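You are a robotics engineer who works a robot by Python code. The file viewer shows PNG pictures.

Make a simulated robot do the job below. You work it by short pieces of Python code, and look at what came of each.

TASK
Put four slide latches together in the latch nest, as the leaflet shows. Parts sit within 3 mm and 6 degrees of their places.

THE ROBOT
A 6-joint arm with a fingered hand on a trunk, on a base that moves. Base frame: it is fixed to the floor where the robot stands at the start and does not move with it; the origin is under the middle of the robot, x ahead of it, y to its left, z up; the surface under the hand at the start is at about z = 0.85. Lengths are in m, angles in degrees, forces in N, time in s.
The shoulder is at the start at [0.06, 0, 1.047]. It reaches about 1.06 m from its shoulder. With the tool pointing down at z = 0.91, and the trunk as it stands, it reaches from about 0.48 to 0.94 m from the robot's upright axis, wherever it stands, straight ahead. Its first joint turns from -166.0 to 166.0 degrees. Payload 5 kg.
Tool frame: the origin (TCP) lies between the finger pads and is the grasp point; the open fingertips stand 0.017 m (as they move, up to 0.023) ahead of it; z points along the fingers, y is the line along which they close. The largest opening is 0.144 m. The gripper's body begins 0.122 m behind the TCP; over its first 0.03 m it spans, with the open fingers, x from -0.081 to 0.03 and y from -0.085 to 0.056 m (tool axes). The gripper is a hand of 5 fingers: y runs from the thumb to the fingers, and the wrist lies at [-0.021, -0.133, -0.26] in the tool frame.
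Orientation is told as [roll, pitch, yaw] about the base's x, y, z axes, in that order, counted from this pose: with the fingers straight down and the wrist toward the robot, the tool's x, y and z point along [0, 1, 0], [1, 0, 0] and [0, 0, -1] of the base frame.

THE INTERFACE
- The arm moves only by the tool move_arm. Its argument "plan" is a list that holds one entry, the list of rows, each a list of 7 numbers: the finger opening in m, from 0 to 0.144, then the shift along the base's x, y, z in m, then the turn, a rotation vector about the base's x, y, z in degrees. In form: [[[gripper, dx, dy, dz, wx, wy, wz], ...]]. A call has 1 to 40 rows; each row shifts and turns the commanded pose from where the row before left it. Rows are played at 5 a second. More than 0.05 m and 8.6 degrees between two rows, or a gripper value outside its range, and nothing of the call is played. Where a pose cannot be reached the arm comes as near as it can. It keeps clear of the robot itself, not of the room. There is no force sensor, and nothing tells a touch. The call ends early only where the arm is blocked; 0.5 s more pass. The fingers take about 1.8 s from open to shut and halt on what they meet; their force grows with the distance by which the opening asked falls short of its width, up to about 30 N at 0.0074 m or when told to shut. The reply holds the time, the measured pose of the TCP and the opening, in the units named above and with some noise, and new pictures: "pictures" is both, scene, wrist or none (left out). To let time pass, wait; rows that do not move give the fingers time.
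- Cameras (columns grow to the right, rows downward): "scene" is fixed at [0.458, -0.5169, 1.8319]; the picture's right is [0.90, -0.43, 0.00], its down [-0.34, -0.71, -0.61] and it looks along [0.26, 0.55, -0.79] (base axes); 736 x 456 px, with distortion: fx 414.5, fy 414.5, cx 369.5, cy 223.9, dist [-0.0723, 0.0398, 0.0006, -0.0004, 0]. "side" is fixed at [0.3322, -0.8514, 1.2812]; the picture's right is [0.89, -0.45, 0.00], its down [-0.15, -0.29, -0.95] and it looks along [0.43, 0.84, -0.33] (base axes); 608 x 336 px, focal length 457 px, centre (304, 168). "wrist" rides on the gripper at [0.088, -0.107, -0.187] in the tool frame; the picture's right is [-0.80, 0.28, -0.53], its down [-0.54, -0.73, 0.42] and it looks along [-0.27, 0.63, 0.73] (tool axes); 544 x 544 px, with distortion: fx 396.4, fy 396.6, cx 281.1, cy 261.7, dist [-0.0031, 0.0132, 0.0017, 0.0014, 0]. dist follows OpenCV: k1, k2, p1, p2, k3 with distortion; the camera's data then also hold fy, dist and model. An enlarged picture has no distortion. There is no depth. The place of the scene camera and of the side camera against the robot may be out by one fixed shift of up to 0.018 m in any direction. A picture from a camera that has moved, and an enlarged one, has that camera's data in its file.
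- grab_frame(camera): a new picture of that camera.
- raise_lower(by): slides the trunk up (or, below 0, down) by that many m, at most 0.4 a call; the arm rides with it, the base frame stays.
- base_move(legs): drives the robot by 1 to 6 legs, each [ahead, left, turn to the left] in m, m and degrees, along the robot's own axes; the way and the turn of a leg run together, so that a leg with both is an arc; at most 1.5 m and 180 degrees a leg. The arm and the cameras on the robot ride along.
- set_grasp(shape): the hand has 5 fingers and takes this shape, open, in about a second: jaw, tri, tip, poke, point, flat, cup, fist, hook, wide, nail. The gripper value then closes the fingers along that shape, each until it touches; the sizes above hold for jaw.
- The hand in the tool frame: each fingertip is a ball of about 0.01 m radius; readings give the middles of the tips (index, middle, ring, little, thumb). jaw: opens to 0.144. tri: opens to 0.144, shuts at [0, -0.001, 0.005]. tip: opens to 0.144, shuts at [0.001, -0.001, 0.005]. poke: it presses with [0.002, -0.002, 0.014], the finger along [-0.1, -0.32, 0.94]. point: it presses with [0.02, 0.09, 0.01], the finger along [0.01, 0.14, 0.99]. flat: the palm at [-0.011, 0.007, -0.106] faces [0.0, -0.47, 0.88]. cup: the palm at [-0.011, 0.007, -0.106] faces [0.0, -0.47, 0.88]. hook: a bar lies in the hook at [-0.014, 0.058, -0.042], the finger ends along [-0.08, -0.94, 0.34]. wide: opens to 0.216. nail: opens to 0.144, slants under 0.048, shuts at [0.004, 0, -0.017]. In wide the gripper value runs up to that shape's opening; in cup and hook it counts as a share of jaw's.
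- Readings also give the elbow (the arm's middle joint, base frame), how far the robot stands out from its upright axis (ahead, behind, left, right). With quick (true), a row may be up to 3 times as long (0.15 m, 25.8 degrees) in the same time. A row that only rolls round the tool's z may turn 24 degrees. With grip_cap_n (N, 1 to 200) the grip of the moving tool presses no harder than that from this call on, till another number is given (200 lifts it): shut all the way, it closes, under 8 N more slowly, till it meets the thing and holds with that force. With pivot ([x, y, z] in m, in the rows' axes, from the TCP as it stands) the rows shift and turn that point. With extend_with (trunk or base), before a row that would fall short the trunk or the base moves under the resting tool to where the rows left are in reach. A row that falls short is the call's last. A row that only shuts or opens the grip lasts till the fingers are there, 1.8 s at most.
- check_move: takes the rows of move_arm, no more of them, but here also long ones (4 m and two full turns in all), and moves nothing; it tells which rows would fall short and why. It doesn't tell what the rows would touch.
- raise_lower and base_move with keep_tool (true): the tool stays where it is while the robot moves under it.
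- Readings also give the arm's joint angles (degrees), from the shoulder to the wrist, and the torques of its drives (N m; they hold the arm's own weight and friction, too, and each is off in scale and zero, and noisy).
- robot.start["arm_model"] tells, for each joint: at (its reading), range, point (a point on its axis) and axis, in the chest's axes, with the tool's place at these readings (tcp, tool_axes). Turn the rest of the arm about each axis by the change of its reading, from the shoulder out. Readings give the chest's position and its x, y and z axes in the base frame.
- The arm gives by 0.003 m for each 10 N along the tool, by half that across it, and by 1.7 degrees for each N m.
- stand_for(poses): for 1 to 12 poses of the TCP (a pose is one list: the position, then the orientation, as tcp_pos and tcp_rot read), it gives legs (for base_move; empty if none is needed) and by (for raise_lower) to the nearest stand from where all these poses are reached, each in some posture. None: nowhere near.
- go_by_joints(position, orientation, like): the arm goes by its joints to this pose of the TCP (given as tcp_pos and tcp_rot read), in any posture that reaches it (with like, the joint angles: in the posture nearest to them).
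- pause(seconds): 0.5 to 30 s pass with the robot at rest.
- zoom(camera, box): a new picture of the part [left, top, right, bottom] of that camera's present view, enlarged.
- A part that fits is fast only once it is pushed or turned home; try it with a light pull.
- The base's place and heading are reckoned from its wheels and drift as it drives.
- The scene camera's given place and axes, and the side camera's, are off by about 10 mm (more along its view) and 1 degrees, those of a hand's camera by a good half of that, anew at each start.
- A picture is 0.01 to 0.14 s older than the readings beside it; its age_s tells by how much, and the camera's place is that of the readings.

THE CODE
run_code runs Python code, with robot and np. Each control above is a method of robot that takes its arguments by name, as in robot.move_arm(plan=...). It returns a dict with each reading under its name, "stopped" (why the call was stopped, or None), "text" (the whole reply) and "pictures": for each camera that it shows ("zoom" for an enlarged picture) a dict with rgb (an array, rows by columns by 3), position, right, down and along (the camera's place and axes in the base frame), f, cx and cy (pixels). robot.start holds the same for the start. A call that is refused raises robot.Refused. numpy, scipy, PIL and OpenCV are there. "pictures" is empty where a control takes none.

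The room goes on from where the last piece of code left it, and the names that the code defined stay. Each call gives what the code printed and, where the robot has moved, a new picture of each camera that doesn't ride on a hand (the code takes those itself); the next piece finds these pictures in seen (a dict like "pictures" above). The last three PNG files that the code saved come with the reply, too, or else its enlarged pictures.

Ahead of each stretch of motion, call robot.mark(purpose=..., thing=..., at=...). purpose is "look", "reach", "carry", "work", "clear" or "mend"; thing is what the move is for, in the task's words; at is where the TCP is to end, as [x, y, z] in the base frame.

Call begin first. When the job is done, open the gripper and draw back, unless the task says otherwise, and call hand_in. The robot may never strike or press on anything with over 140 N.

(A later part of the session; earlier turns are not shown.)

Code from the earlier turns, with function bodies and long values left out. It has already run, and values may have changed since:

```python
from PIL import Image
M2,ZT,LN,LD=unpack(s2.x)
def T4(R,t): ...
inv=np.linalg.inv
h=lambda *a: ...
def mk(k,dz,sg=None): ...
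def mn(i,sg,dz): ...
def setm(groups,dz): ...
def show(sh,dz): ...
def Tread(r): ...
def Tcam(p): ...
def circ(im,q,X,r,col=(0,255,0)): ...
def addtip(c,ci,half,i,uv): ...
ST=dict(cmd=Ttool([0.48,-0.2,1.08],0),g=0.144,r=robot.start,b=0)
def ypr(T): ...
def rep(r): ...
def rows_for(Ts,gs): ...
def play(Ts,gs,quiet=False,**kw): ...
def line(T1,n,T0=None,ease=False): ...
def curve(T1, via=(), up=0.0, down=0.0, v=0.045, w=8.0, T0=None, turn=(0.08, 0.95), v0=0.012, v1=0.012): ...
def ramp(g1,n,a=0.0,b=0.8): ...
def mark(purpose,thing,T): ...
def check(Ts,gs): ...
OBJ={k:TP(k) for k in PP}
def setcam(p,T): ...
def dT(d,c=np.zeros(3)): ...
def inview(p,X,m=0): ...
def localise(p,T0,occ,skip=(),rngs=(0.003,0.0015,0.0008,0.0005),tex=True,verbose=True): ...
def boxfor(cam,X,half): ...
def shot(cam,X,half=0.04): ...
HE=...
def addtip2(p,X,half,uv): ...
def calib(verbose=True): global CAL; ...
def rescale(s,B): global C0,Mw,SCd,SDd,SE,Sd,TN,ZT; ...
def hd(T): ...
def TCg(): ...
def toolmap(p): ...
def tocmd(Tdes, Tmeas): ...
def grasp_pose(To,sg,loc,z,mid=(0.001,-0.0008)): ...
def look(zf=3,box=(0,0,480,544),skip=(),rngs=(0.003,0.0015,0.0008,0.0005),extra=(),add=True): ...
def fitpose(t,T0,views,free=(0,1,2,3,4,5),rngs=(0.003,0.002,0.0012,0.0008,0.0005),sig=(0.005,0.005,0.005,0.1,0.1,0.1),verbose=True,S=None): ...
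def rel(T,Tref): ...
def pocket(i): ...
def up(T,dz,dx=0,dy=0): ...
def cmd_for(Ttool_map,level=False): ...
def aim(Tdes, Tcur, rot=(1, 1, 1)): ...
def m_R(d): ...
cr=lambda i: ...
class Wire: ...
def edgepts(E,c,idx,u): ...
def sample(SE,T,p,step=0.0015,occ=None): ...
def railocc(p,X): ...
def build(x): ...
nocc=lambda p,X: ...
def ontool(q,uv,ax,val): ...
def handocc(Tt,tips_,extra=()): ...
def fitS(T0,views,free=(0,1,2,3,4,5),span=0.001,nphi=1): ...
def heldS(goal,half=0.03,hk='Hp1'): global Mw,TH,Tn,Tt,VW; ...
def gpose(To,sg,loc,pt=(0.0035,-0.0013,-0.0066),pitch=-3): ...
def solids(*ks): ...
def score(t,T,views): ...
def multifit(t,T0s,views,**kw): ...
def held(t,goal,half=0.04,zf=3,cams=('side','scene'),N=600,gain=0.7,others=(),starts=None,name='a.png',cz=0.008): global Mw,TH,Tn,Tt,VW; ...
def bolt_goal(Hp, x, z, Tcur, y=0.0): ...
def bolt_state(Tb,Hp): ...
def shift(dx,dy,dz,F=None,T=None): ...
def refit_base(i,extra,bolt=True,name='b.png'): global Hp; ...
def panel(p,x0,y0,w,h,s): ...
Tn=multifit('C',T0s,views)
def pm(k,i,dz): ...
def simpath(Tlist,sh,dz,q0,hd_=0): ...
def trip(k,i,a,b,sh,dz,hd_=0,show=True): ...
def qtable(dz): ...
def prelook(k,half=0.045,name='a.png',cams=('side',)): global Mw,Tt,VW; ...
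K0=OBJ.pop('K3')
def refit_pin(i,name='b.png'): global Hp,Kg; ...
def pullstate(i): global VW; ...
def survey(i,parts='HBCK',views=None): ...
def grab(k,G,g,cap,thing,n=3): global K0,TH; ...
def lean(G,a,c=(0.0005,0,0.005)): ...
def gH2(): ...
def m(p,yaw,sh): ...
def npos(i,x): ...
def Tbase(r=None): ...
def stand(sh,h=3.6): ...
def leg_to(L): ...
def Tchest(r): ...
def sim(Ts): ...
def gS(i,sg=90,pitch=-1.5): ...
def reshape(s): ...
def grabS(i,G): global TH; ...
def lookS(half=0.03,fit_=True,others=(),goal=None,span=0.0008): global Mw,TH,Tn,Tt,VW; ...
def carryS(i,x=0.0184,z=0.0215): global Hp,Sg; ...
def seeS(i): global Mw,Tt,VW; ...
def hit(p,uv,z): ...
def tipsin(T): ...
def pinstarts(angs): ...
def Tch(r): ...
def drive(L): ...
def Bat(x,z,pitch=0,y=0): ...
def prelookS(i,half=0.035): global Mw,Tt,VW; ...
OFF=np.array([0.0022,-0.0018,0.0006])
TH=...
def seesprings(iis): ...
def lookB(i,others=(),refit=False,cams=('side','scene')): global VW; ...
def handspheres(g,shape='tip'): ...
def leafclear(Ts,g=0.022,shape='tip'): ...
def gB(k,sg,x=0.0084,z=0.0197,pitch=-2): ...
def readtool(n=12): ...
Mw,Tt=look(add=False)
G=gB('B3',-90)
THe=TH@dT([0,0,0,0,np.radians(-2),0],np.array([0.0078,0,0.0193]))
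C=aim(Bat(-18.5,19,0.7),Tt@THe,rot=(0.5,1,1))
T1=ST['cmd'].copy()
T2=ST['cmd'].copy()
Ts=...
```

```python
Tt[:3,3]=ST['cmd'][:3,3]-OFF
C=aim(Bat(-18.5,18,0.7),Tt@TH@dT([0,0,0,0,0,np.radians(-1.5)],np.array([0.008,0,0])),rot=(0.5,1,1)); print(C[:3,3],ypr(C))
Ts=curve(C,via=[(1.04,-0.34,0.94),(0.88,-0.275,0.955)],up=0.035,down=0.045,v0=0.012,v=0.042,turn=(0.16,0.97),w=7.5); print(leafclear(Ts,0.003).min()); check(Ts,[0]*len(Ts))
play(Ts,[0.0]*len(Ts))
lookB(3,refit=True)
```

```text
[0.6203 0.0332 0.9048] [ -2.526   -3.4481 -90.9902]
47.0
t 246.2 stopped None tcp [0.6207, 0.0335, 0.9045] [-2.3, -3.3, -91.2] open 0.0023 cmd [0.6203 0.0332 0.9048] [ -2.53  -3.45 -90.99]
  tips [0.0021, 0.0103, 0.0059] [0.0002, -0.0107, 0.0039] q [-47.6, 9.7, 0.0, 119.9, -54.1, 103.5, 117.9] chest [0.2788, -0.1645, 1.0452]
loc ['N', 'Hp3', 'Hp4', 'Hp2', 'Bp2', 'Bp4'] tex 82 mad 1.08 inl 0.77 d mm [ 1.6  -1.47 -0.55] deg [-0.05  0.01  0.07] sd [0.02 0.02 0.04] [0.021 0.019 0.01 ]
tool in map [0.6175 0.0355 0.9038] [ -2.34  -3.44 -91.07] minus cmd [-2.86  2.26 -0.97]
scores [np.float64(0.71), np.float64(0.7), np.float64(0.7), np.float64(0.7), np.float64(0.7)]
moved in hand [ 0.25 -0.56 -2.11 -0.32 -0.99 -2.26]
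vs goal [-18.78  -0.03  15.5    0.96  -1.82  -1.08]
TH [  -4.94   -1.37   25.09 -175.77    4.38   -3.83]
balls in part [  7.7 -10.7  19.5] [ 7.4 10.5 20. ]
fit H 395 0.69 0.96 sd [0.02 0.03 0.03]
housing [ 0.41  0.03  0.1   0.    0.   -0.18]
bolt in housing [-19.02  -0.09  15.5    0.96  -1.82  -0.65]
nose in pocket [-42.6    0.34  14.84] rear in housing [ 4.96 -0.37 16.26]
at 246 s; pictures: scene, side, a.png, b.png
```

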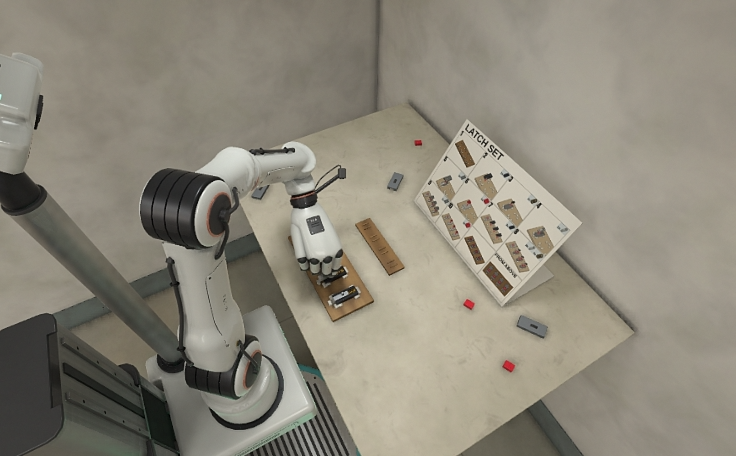

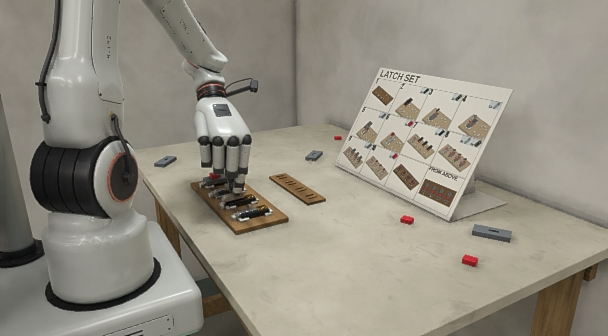

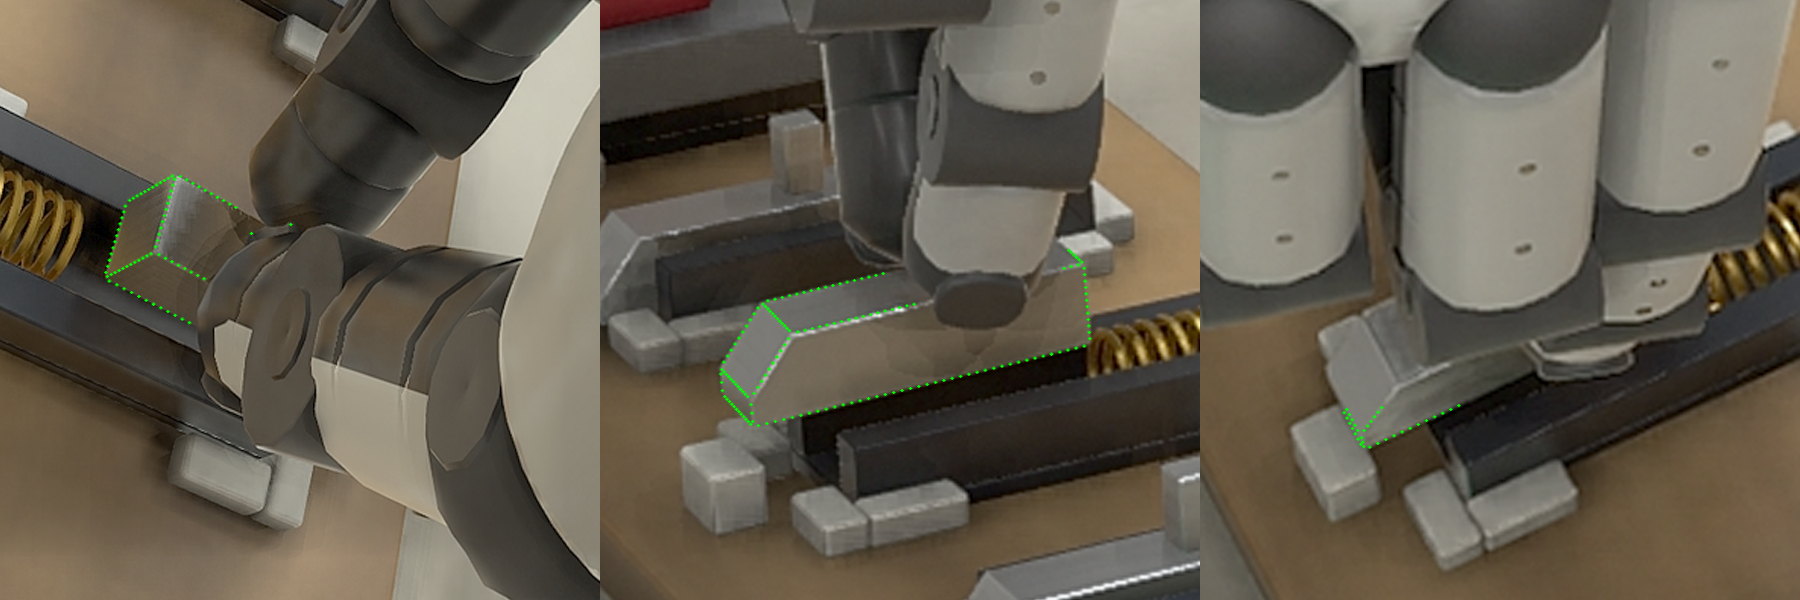

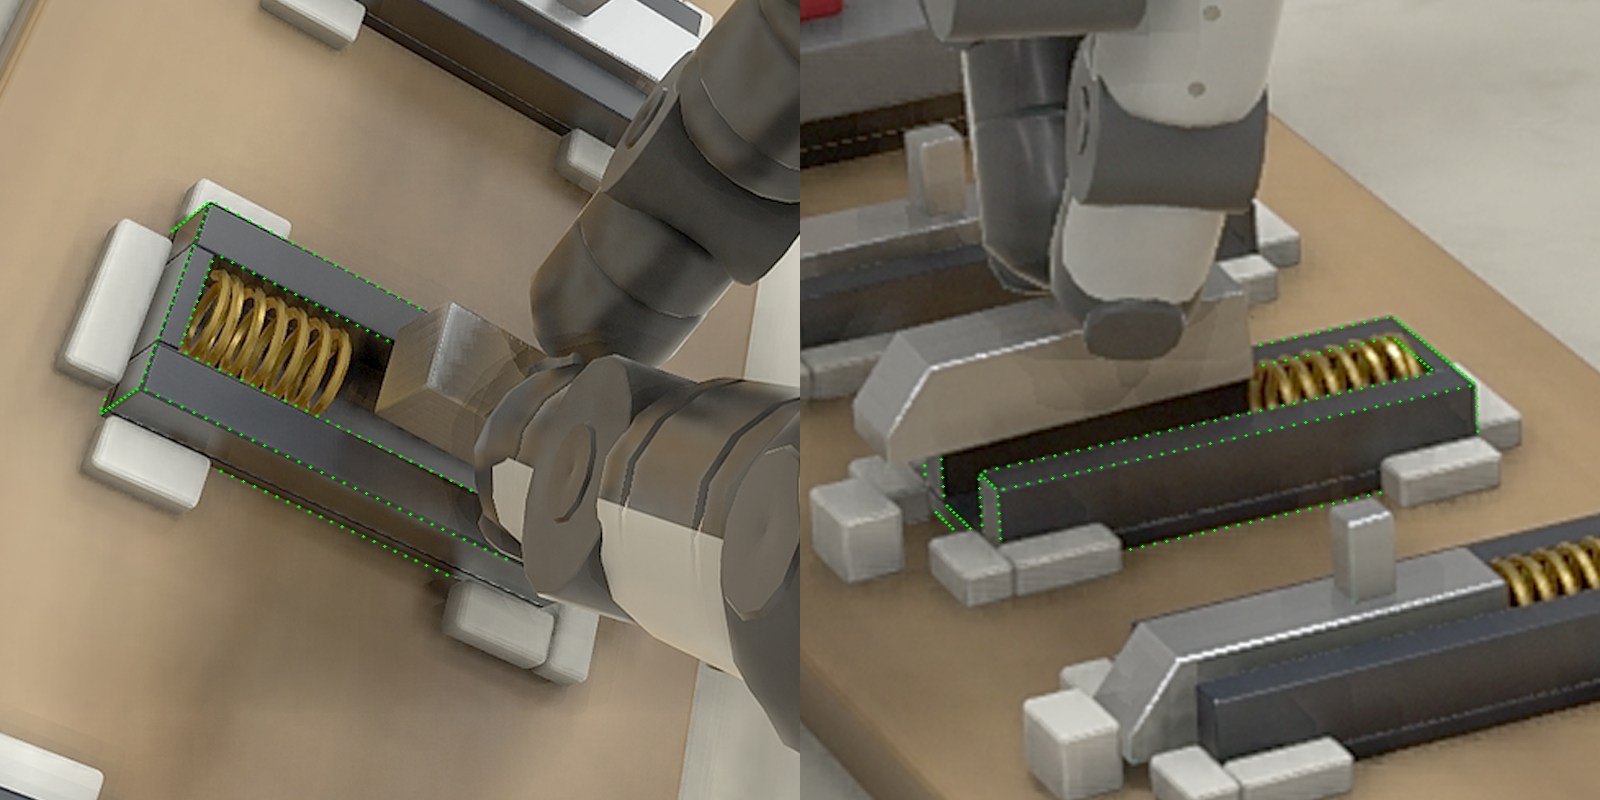

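```python
play([shift(0.5,0.1,-2.4),shift(1.0,0.15,-4.6),shift(2.3,0.15,-5.0)],[0.0]*3)
lookB(3,others=('Hp3','N'),cams=('side',))
```

```text
t 247.1 stopped None tcp [0.6233, 0.0327, 0.899] [-2.4, -3.5, -91.0] open 0.0023 cmd [0.6226 0.0335 0.8998] [ -2.53  -3.45 -90.99]
  tips [0.0021, 0.0103, 0.0059] [0.0002, -0.0107, 0.0039] q [-47.3, 10.4, 0.0, 119.9, -53.8, 102.5, 118.3] chest [0.2788, -0.1645, 1.0452]
loc ['N', 'Hp3', 'Hp4', 'Hp2', 'Bp2', 'Bp4'] tex 124 mad 1.07 inl 0.79 d mm [ 0.65  1.36 -0.8 ] deg [-0.02  0.   -0.02] sd [0.02 0.02 0.04] [0.014 0.014 0.008]
tool in map [0.6198 0.0348 0.8986] [ -2.4   -3.46 -91.05] minus cmd [-2.82  1.35 -1.19]
scores [np.float64(0.67), np.float64(0.67), np.float64(0.67), np.float64(0.67), np.float64(0.67)]
moved in hand [ 0.    0.17  0.    0.62 -0.03  0.47]
vs goal [-16.77  -0.7   10.3    1.55  -1.8   -0.17]
TH [  -4.95   -1.54   25.07 -175.18    4.45   -4.29]
balls in part [  7.6 -10.7  19.6] [ 7.4 10.5 19.8]
nose in pocket [-40.35  -0.47   9.65] rear in housing [ 7.22 -0.77 11.05]
at 247 s; pictures: scene, side, a.png
```

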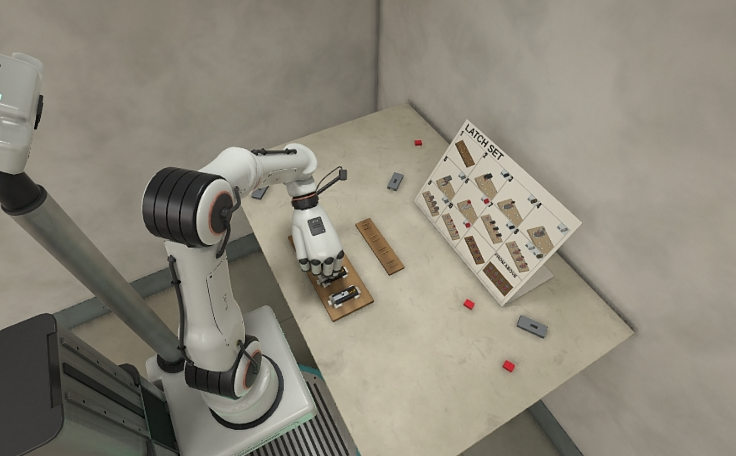

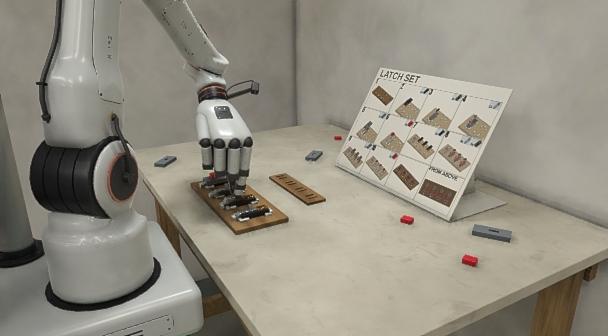

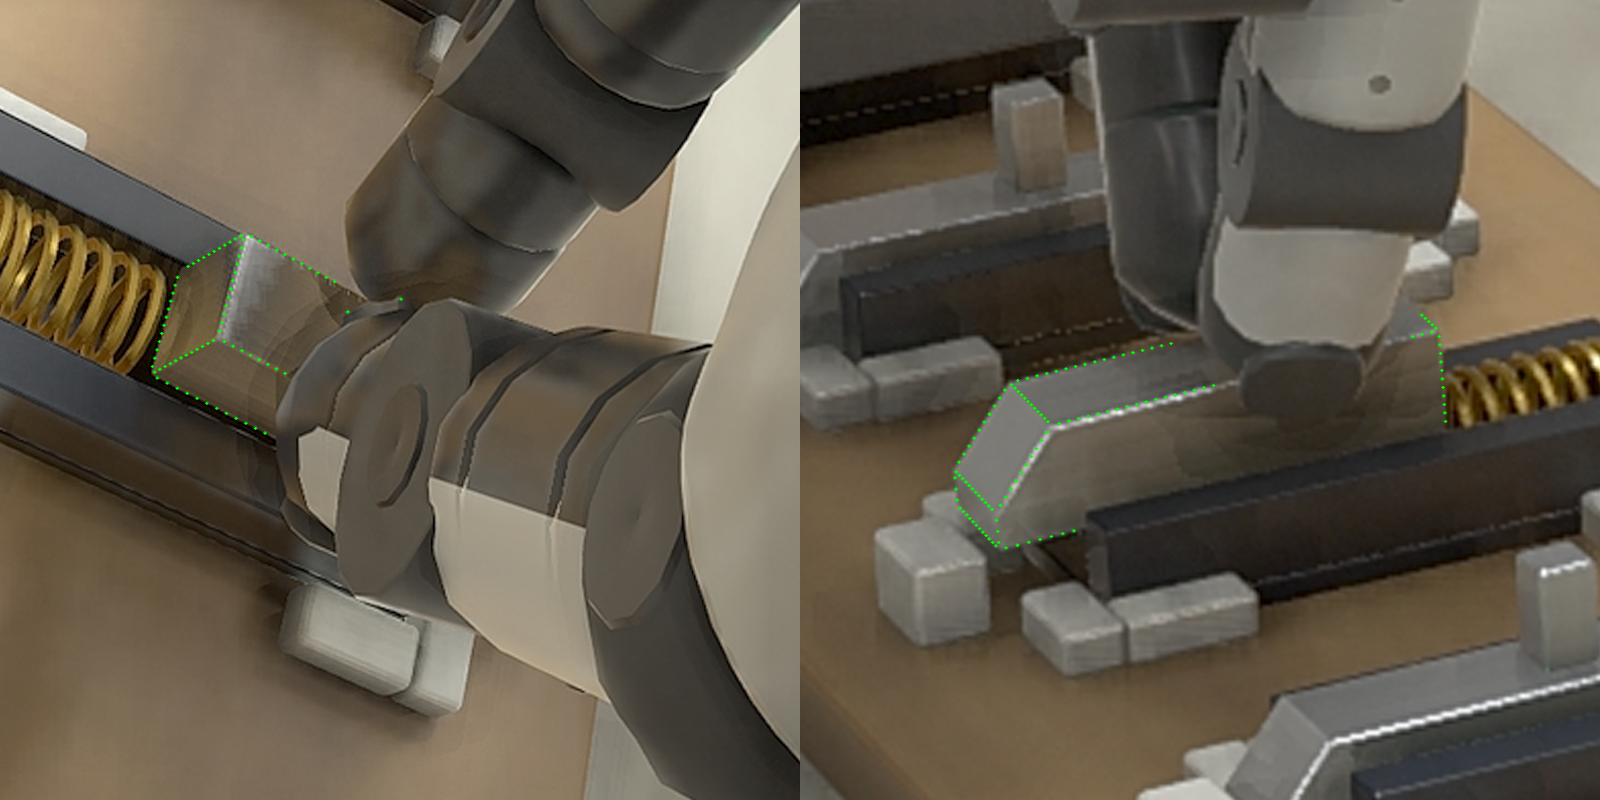

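```python
play([shift(0.6,0.5,-2.0),shift(0.8,0.7,-4.8),shift(0.8,0.7,-7.3)],[0.0]*3)
lookB(3,others=('Hp3','N'),cams=('side',))
```

```text
t 248.2 stopped None tcp [0.6231, 0.0333, 0.8917] [-2.5, -3.5, -91.3] open 0.0023 cmd [0.6234 0.0342 0.8925] [ -2.53  -3.45 -90.99]
  tips [0.0021, 0.0103, 0.0059] [0.0002, -0.0107, 0.0039] q [-47.2, 11.3, 0.0, 120.0, -53.3, 101.3, 119.2] chest [0.2788, -0.1645, 1.0452]
loc ['N', 'Hp3', 'Hp4', 'Hp2', 'Bp2', 'Bp4'] tex 102 mad 1.06 inl 0.82 d mm [ 1.17 -0.63  0.09] deg [-0.03  0.    0.03] sd [0.02 0.02 0.04] [0.018 0.016 0.009]
tool in map [0.6213 0.0355 0.8914] [ -2.37  -3.45 -91.09] minus cmd [-2.06  1.28 -1.1 ]
scores [np.float64(0.64), np.float64(0.64), np.float64(0.64), np.float64(0.64), np.float64(0.64)]
moved in hand [-0.31  0.15  0.18  2.85  0.78 -0.16]
vs goal [-15.51   0.03   3.25   4.4   -1.04  -0.34]
TH [  -5.28   -1.65   24.91 -172.33    3.66   -4.2 ]
balls in part [ 7.7 -9.9 20.1] [ 7.5 11.3 19.2]
nose in pocket [-39.1    0.33   2.91] rear in housing [ 8.49 -0.11  3.68]
at 248 s; pictures: scene, side, a.png
```

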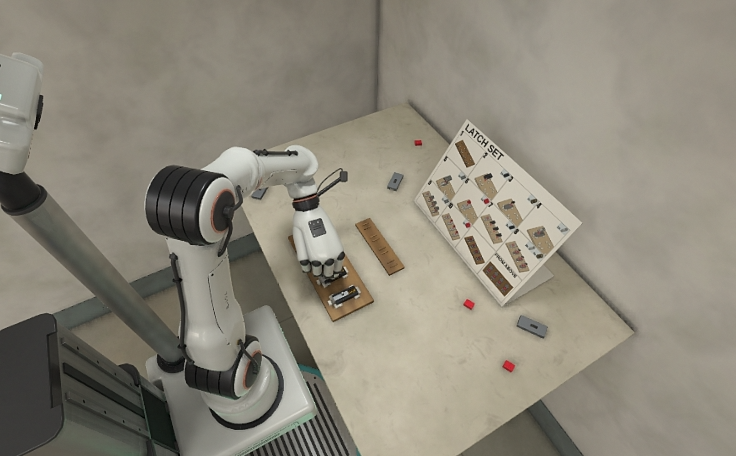

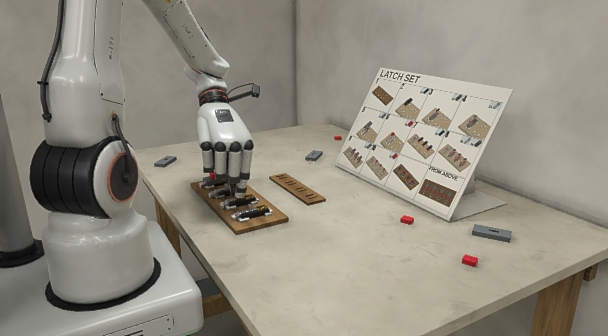

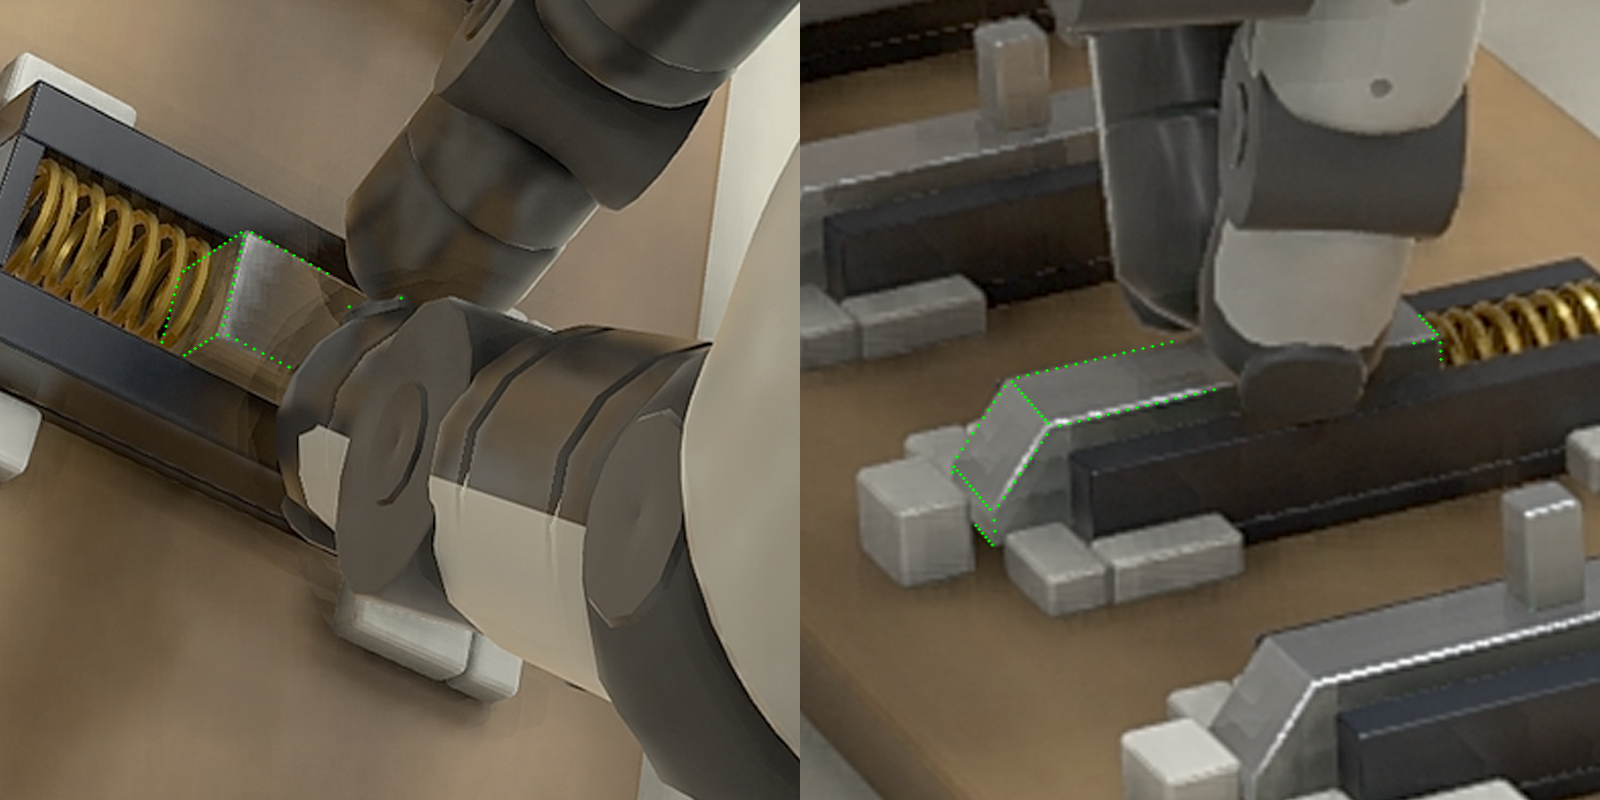

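```python
Cd=shift(-0.6,0,-0.4)
play([Cd],[0.0],quiet=True)
mark('clear','bolt',shift(0,0,25))
play([Cd],[0.022]); OBJ['Bp3']=Bat(-16.0,2.76)
def gC(k,sg): return grasp_pose(OBJ[k],sg,(0.0005,0),ZT+0.0160,mid=(0.0007,-0.0012))
G=gC('C3',-90); print(G[:3,3],ypr(G))
C=cmd_for(G); C[2,3]+=0.021
Cu=shift(0,0,22); Ts=[shift(0,0,8),Cu]+curve(C,up=0.025,down=0.03,T0=Cu,v0=0.025)
gs=[0.022]*2+[0.035]+[0.05]*(len(Ts)-3)
print(np.c_[np.array([np.r_[T[:3,3],ypr(T)] for T in Ts]).round(3),leafclear(Ts,0.05)]); print(sim(Ts+[cmd_for(G)]).round(0)[-3:]); check(Ts+[cmd_for(G)],gs+[0.05]); print(leafclear([cmd_for(G)],0.05))
```

```text
t 250.6 stopped None tcp [0.6239, 0.0332, 0.8906] [-2.3, -3.4, -91.0] open 0.0217 cmd [0.6228 0.0342 0.8921] [ -2.53  -3.45 -90.99]
  tips [0.001, 0.0209, 0.0056] [0.0002, -0.0223, 0.0043] q [-47.3, 11.3, 0.0, 120.0, -53.2, 101.2, 119.4] chest [0.2788, -0.1645, 1.0452]
[0.947  0.2852 0.8674] [  0.       0.     -47.0356]
[[  0.623   0.034   0.9    -2.526  -3.448 -90.99  287.   ]
 [  0.623   0.034   0.914  -2.526  -3.448 -90.99  294.   ]
 [  0.639   0.047   0.929  -2.526  -3.448 -90.99  286.   ]
 [  0.671   0.071   0.933  -2.347  -3.204 -87.883 266.   ]
 [  0.704   0.096   0.933  -2.091  -2.854 -83.419 248.   ]
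 [  0.736   0.121   0.932  -1.801  -2.459 -78.382 217.   ]
 [  0.769   0.146   0.93   -1.491  -2.035 -72.983 181.   ]
 [  0.802   0.171   0.928  -1.172  -1.6   -67.432 145.   ]
 [  0.835   0.196   0.925  -0.857  -1.169 -61.942 111.   ]
 [  0.868   0.221   0.922  -0.557  -0.76  -56.722  77.   ]
 [  0.9     0.246   0.918  -0.287  -0.392 -52.028  47.   ]
 [  0.927   0.266   0.912  -0.092  -0.126 -48.639  36.   ]
 [  0.945   0.28    0.902   0.      0.    -47.036  41.   ]
 [  0.949   0.283   0.889   0.      0.    -47.036  42.   ]]
[[-43.  56.  46. -68.  99.  70.   0.]
 [-43.  58.  45. -67.  99.  70.   0.]
 [-43.  59.  46. -67.  96.  72.   0.]]
[39.]
at 251 s; pictures: scene, side
```

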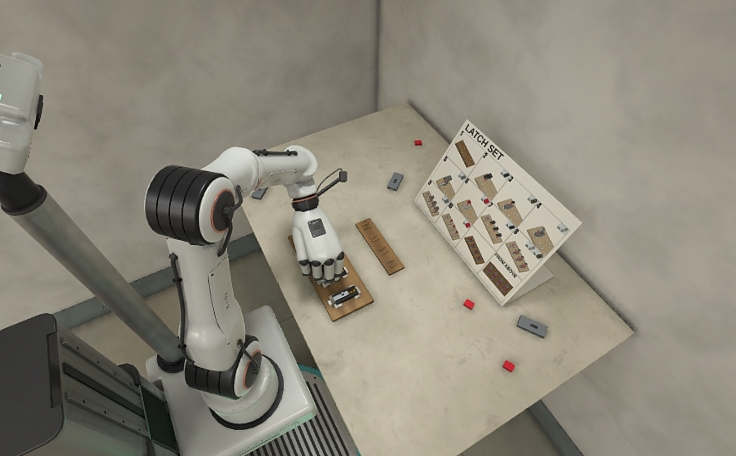

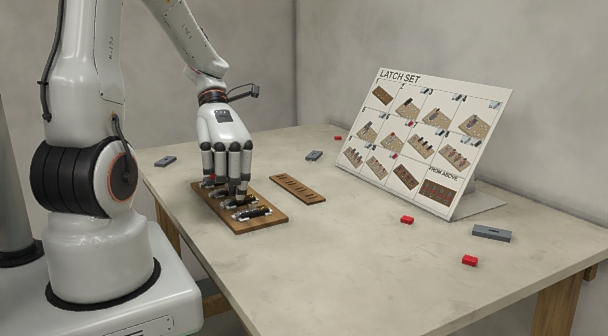

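```python
mark('reach','cover',cmd_for(G))
play(Ts,gs)
for i in (2,3,4): survey(i)
seesprings((2,3,4)); Image.open('a.png').save('c.png')
prelook('C3',half=0.05)
```

```text
t 253.9 stopped None tcp [0.9503, 0.2814, 0.8876] [-0.4, -0.1, -47.0] open 0.049 cmd [0.9492 0.2834 0.889 ] [  0.     0.   -47.04]
  tips [-0.0001, 0.035, 0.0061] [0.0, -0.0359, 0.0037] q [-42.4, 58.2, 0.0, 44.4, -67.6, 98.8, 69.7] chest [0.2783, -0.1645, 1.0469]
Bp2 [-15.52  -0.28   2.86   0.     0.     0.48] score 0.57
Hp2 [ 0.45 -0.23  0.1   0.    0.    0.14] score 0.67
Bp3 [-16.49   0.2    2.86   0.     0.    -0.85] score 0.56
Hp3 [ 0.06 -0.19  0.1   0.    0.    0.05] score 0.72
Bp4 [-16.13   0.83   2.86   0.     0.     0.32] score 0.60
Hp4 [-0.35  0.77  0.1   0.    0.    0.18] score 0.68
fit S score 0.57 n 317 1.07
2 spring in housing [18.63 -0.31  8.66 15.1   0.   -0.2 ]
fit S score 0.57 n 339 0.98
3 spring in housing [18.64 -0.64  8.84 -3.72  0.    0.2 ]
fit S score 0.55 n 344 1.01
4 spring in housing [ 18.63  -0.31   8.82 -13.18   0.    -0.01]
loc [] tex 29 mad 0.53 inl 0.97 d mm [ 1.39 -0.29  0.  ] deg [ 0.11 -0.23  0.07] sd [0.27 0.34 0.66] [0.257 0.287 0.141]
tool in map [0.9474 0.2842 0.887 ] [ -0.25  -0.15 -47.  ] minus cmd [-1.81  0.85 -2.04]
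C3 moved [-0.03  0.01  0.    0.    0.    0.01] score 0.61
at 254 s; pictures: scene, side, c.png, a.png
```

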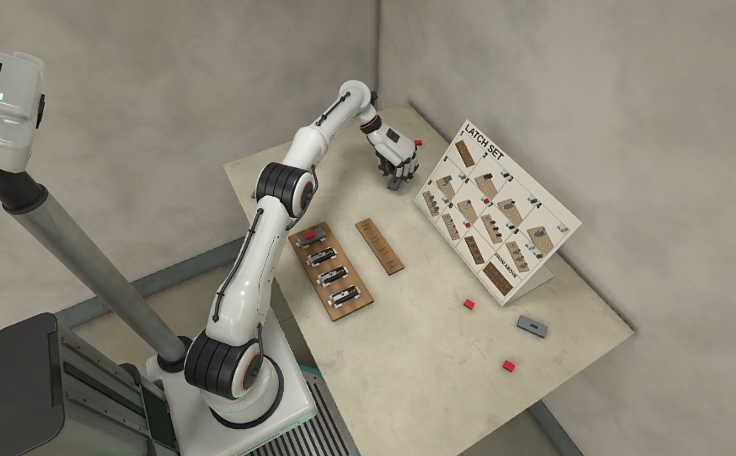

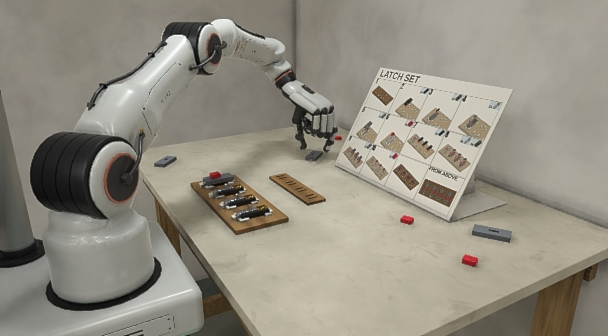

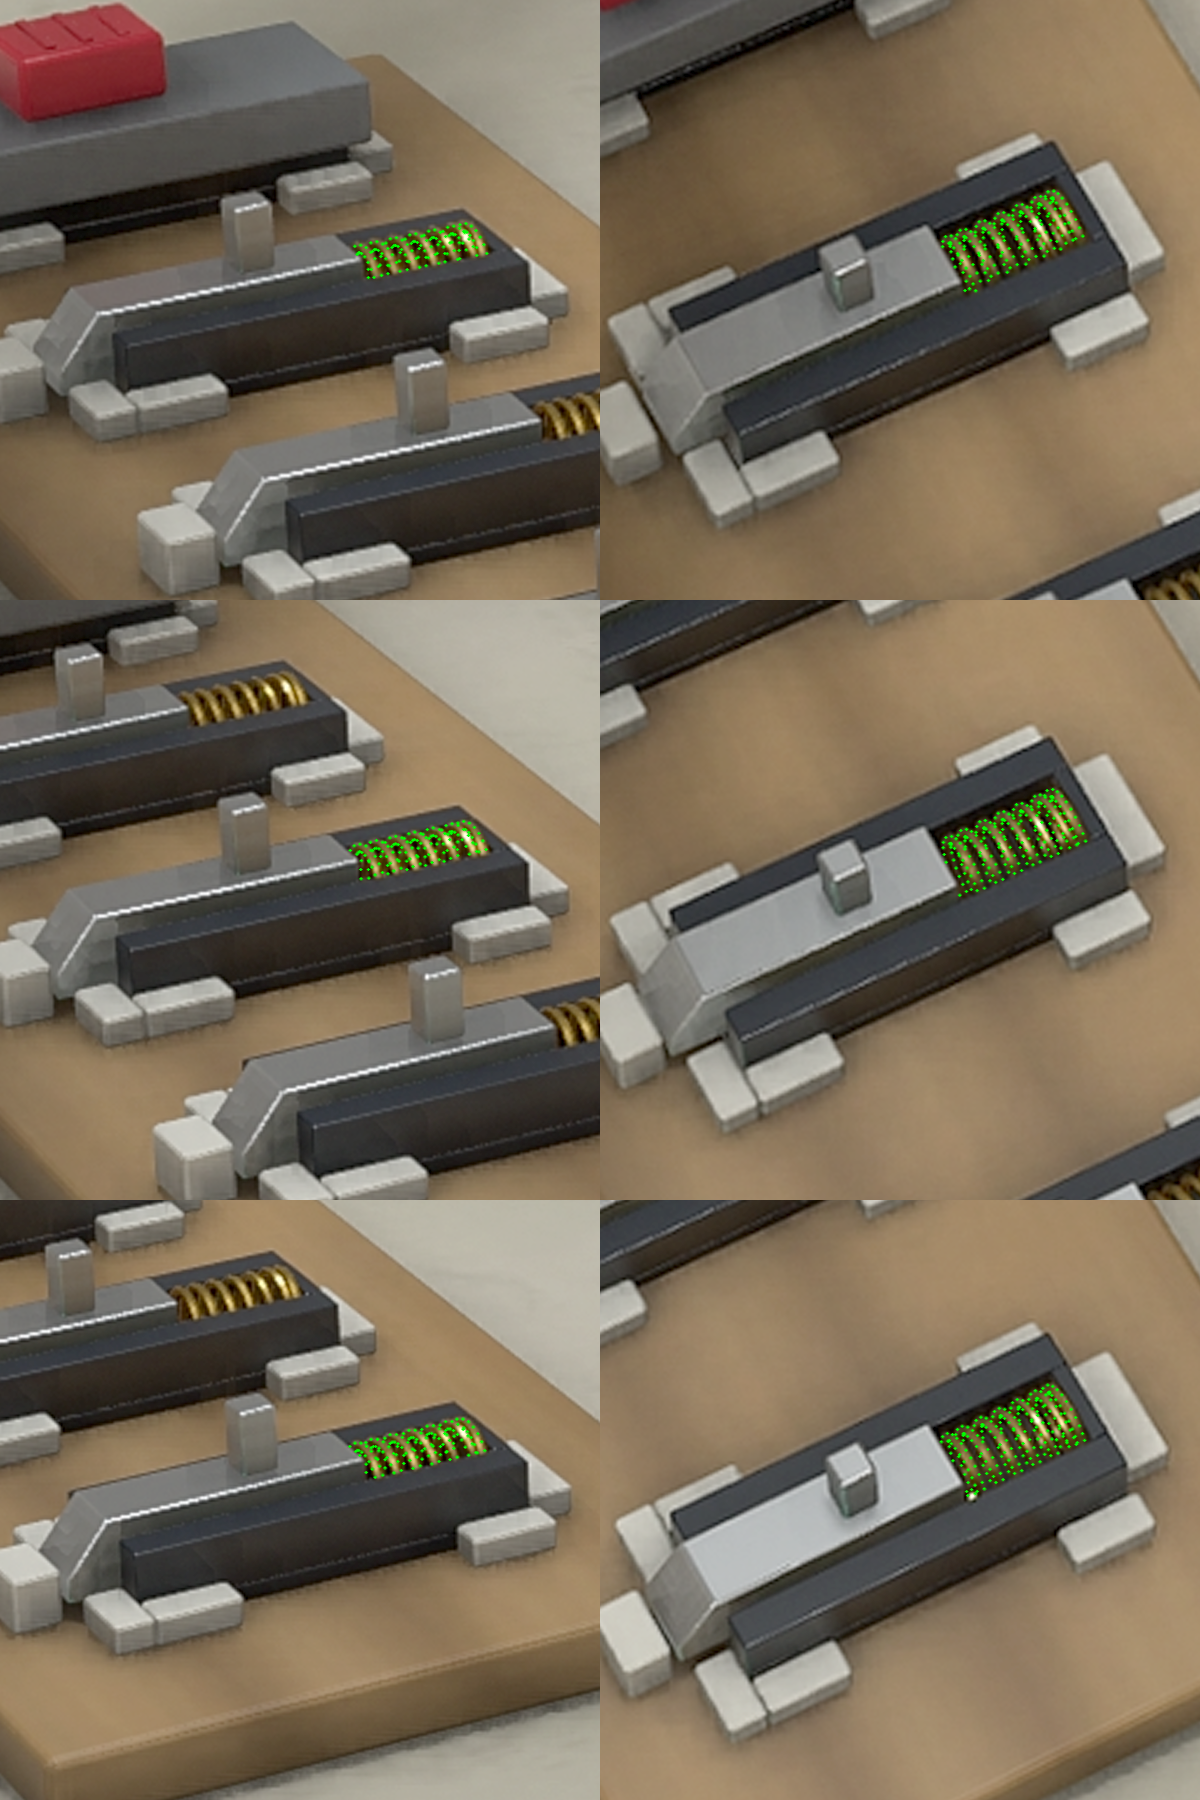

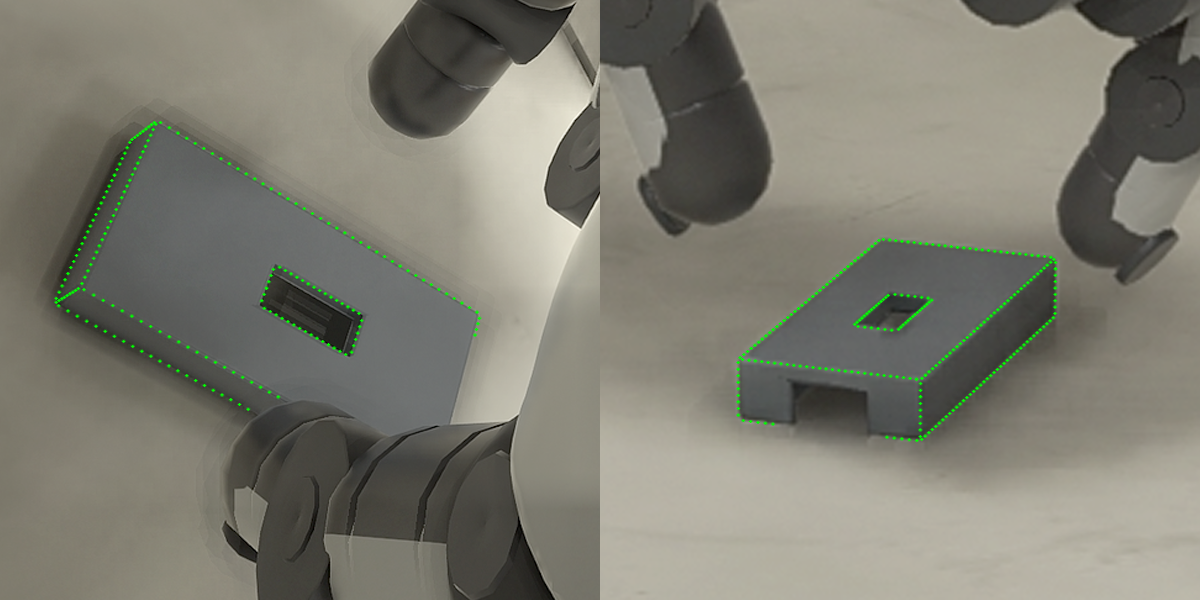

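```python
HE.pop(); Mw,Tt=look()
G=gC('C3',-90); print(((G[:3,3]-Tt[:3,3])*1000).round(2))
grab('C3',G,0.05,7,'cover')
held('C',K0,half=0.05,cams=('side',)); print('TH',rel(TH,np.eye(4))); tipsin(Tn)
```

```text
loc ['C3'] tex 26 mad 0.26 inl 0.97 d mm [ 1.41 -0.03  0.4 ] deg [-0.02 -0.   -0.05] sd [0.05 0.1  0.12] [0.143 0.104 0.047]
tool in map [0.9475 0.2846 0.8875] [ -0.5   -0.09 -47.12] minus cmd [-1.76  1.2  -1.48]
[ -0.47   0.58 -20.12]
t 256.2 stopped None tcp [0.9503, 0.2829, 0.8672] [0.0, 0.0, -47.3] open 0.0246 cmd [0.9488 0.284  0.8689] [  0.     0.   -47.04]
  tips [-0.0009, 0.0239, 0.006] [0.0003, -0.0266, 0.0048] q [-42.6, 58.8, 0.0, 45.9, -66.8, 96.3, 72.6] chest [0.2781, -0.1646, 1.0469]
loc [] tex 22 mad 0.73 inl 0.96 d mm [ 1.6  -1.17 -1.13] deg [-0.13 -0.52  0.2 ] sd [0.41 0.31 0.86] [0.322 0.357 0.134]
tool in map [0.9479 0.285  0.8665] [  0.3   -0.53 -47.  ] minus cmd [-0.9   1.02 -2.39]
scores [np.float64(0.61)]
moved in hand [ 0.02  0.53  0.9   0.77  0.47 -0.33]
vs goal [ 0.61 -0.33 -0.02  0.24  0.16 -0.31]
TH [   0.22   -1.73   15.1  -179.23   -0.47    0.33]
balls in part [ -1.  -25.5   9.4] [-0.2 25.  10. ]
at 256 s; pictures: scene, side, a.png
```

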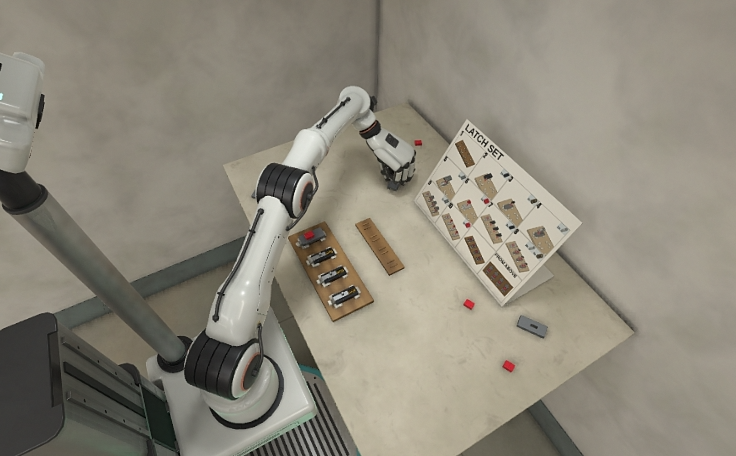

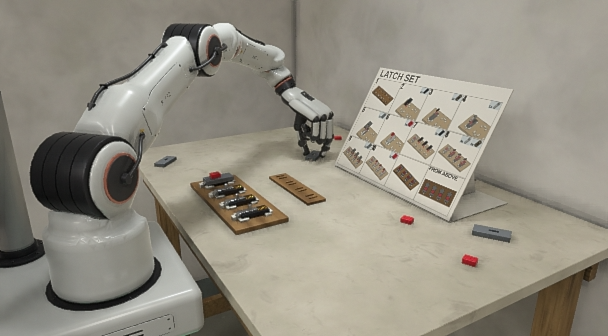

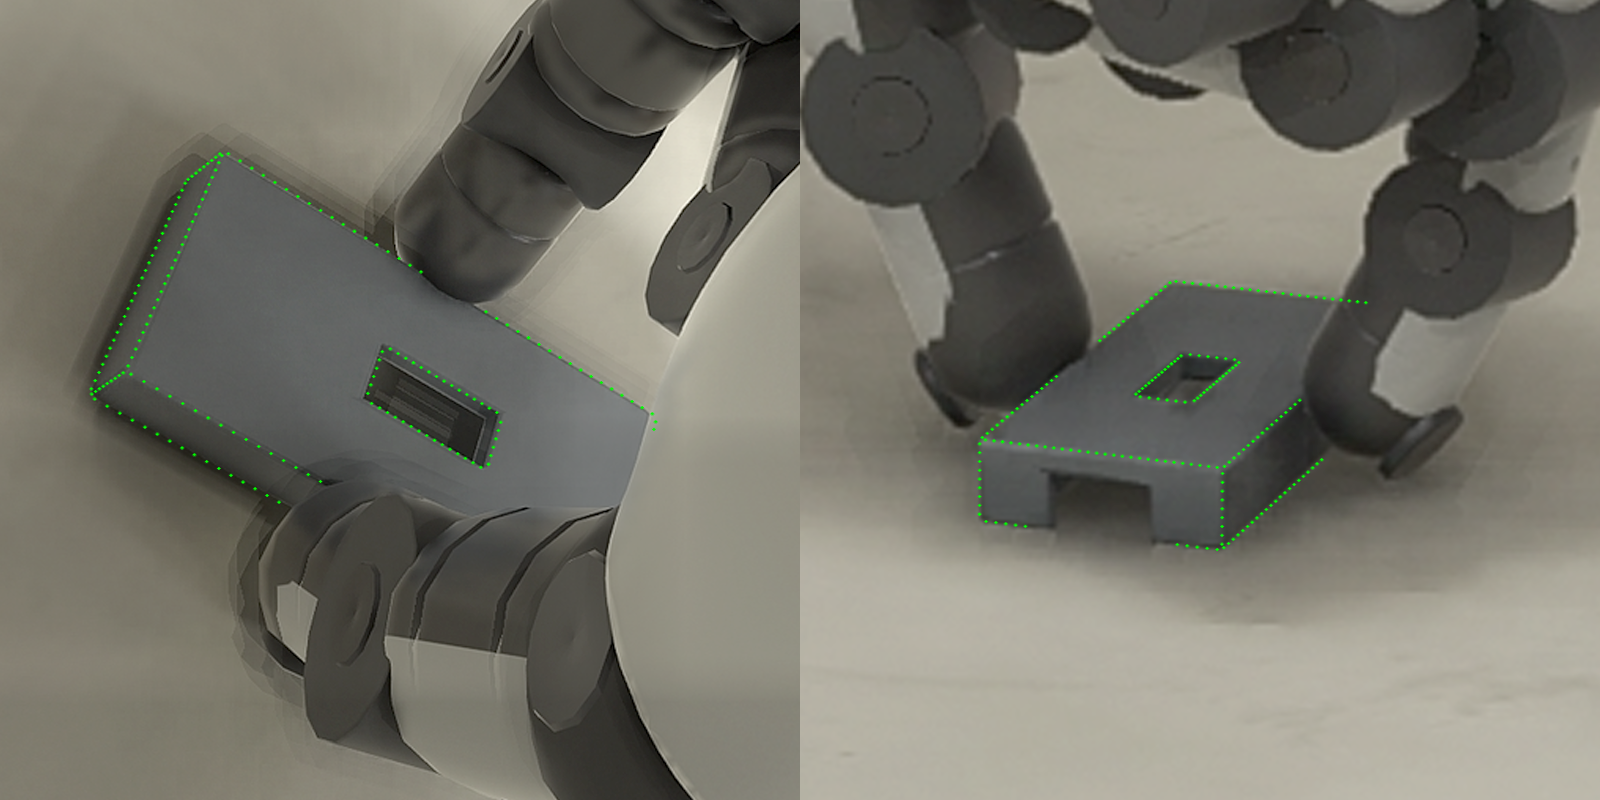

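```python
HE.pop()
Hp=OBJ['Hp2']; Cg=Hp@T4(np.eye(3),[0,0,0.0081])
mark('carry','cover',Cg@inv(TH))
Ts=[]
for dz in (0.005,0.013):
    T=ST['cmd'].copy(); T[2,3]+=dz; Ts.append(T)
play(Ts,[0.0]*2)
held('C',K0,half=0.05,cams=('side',),starts=[[0,0,0,0,0.08,0],[0,0,0,0,-0.08,0],[0,0,-0.002,0,0,0]]); HE.pop(); print('TH',rel(TH,np.eye(4))); tipsin(Tn)
```

```text
t 257.1 stopped None tcp [0.9496, 0.2827, 0.8804] [-0.1, 0.2, -47.3] open 0.0251 cmd [0.9488 0.284  0.8819] [  0.     0.   -47.04]
  tips [-0.0007, 0.0222, 0.0061] [-0.0006, -0.0247, 0.0039] q [-42.5, 58.2, 0.0, 45.2, -67.1, 97.6, 71.2] chest [0.2782, -0.1644, 1.0469]
loc [] tex 24 mad 0.39 inl 0.89 d mm [2.41 1.31 0.69] deg [-0.19  0.09 -0.06] sd [0.29 0.36 0.69] [0.291 0.27  0.149]
tool in map [0.9473 0.2857 0.8805] [ -0.42  -0.07 -47.27] minus cmd [-1.46  1.73 -1.44]
scores [np.float64(0.62), np.float64(0.62), np.float64(0.49), np.float64(0.49)]
moved in hand [-0.38 -1.25 -2.12 -2.9  -0.33  0.71]
vs goal [ 0.07 -0.53 11.82 -2.2   0.56  0.14]
TH [ -0.18  -0.51  17.23 177.87  -0.14  -0.37]
balls in part [ -0.7 -23.1  10.3] [-0.3 23.7 14.2]
at 257 s; pictures: scene, side, a.png
```

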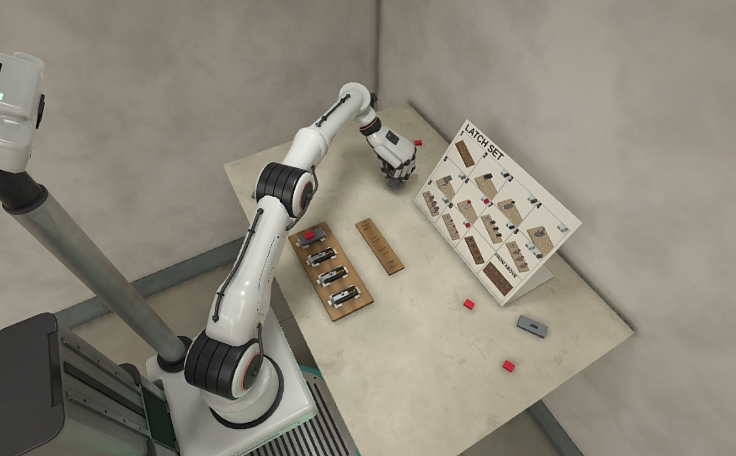

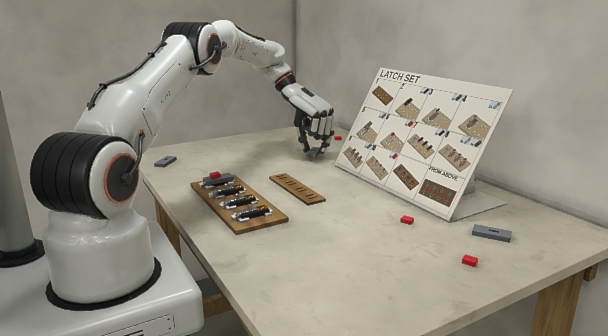

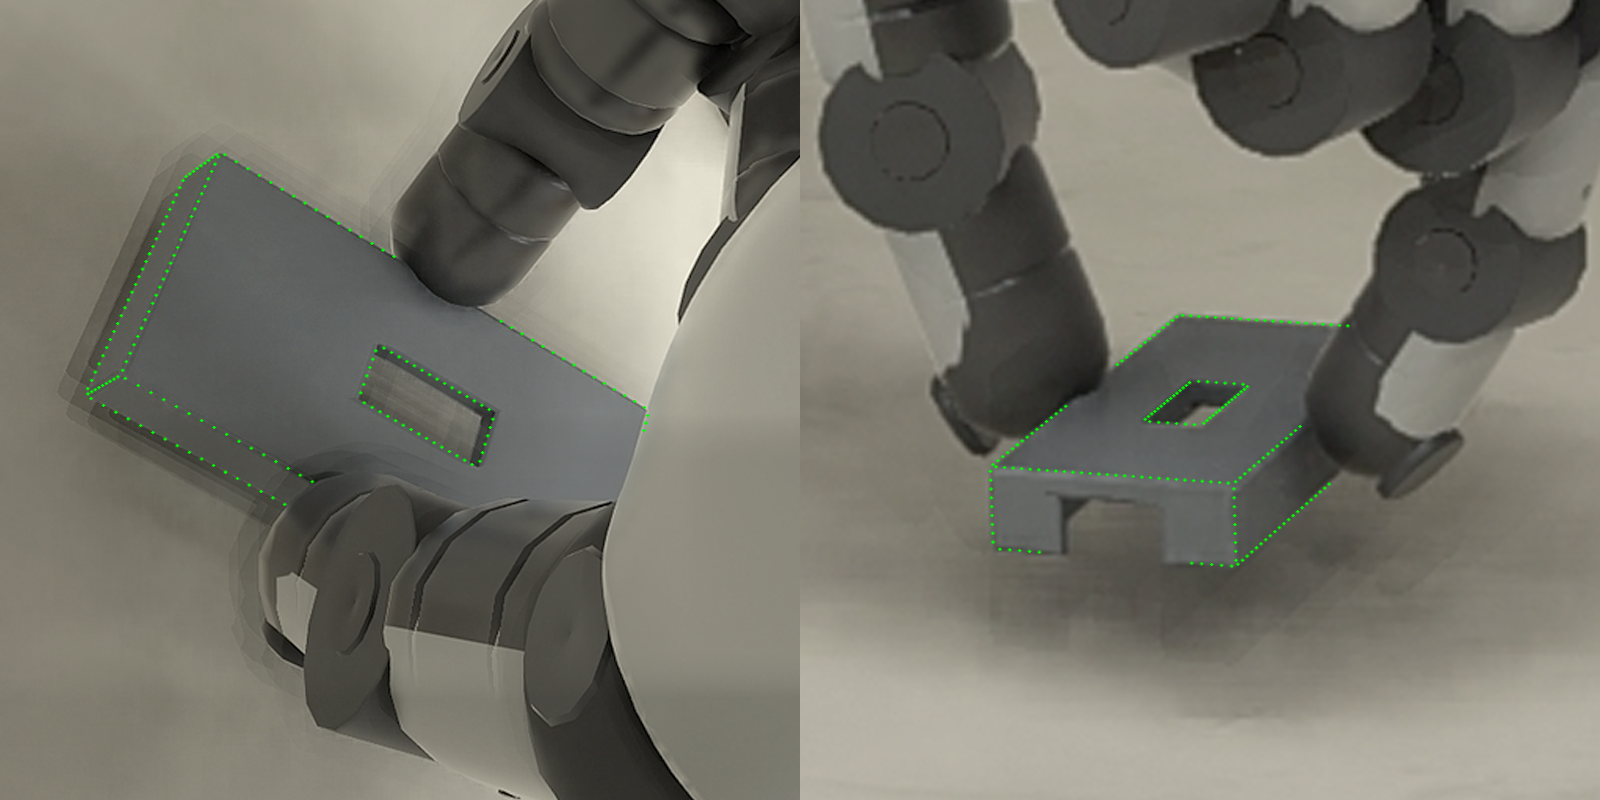

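```python
r=robot.pause(seconds=0.5); ST['r']=r; print(r['time_s'],r['opening'],r['fingertips'][0],r['fingertips'][4])
TH0=TH.copy()
held('C',K0,half=0.05,cams=('side',)); HE.pop(); print('TH',rel(TH,np.eye(4))); tipsin(Tn)
```

```text
257.6 0.0251 [-0.0007, 0.0222, 0.0061] [-0.0006, -0.0247, 0.0039]
loc [] tex 31 mad 0.44 inl 0.91 d mm [ 1.3  -1.12  0.68] deg [-0.21  0.14 -0.13] sd [0.19 0.22 0.52] [0.234 0.203 0.084]
tool in map [0.9469 0.2863 0.8812] [ -0.36   0.05 -47.28] minus cmd [-1.9   2.34 -0.67]
scores [np.float64(0.59)]
moved in hand [-0.04 -0.14 -0.19 -0.09  0.02 -0.03]
vs goal [ 0.14  0.11 12.4  -2.17  0.52  0.1 ]
TH [ -0.23  -0.36  17.42 177.78  -0.16  -0.35]
balls in part [ -0.6 -23.   10.4] [-0.3 23.8 14.4]
at 258 s; pictures: scene, side, a.png
```

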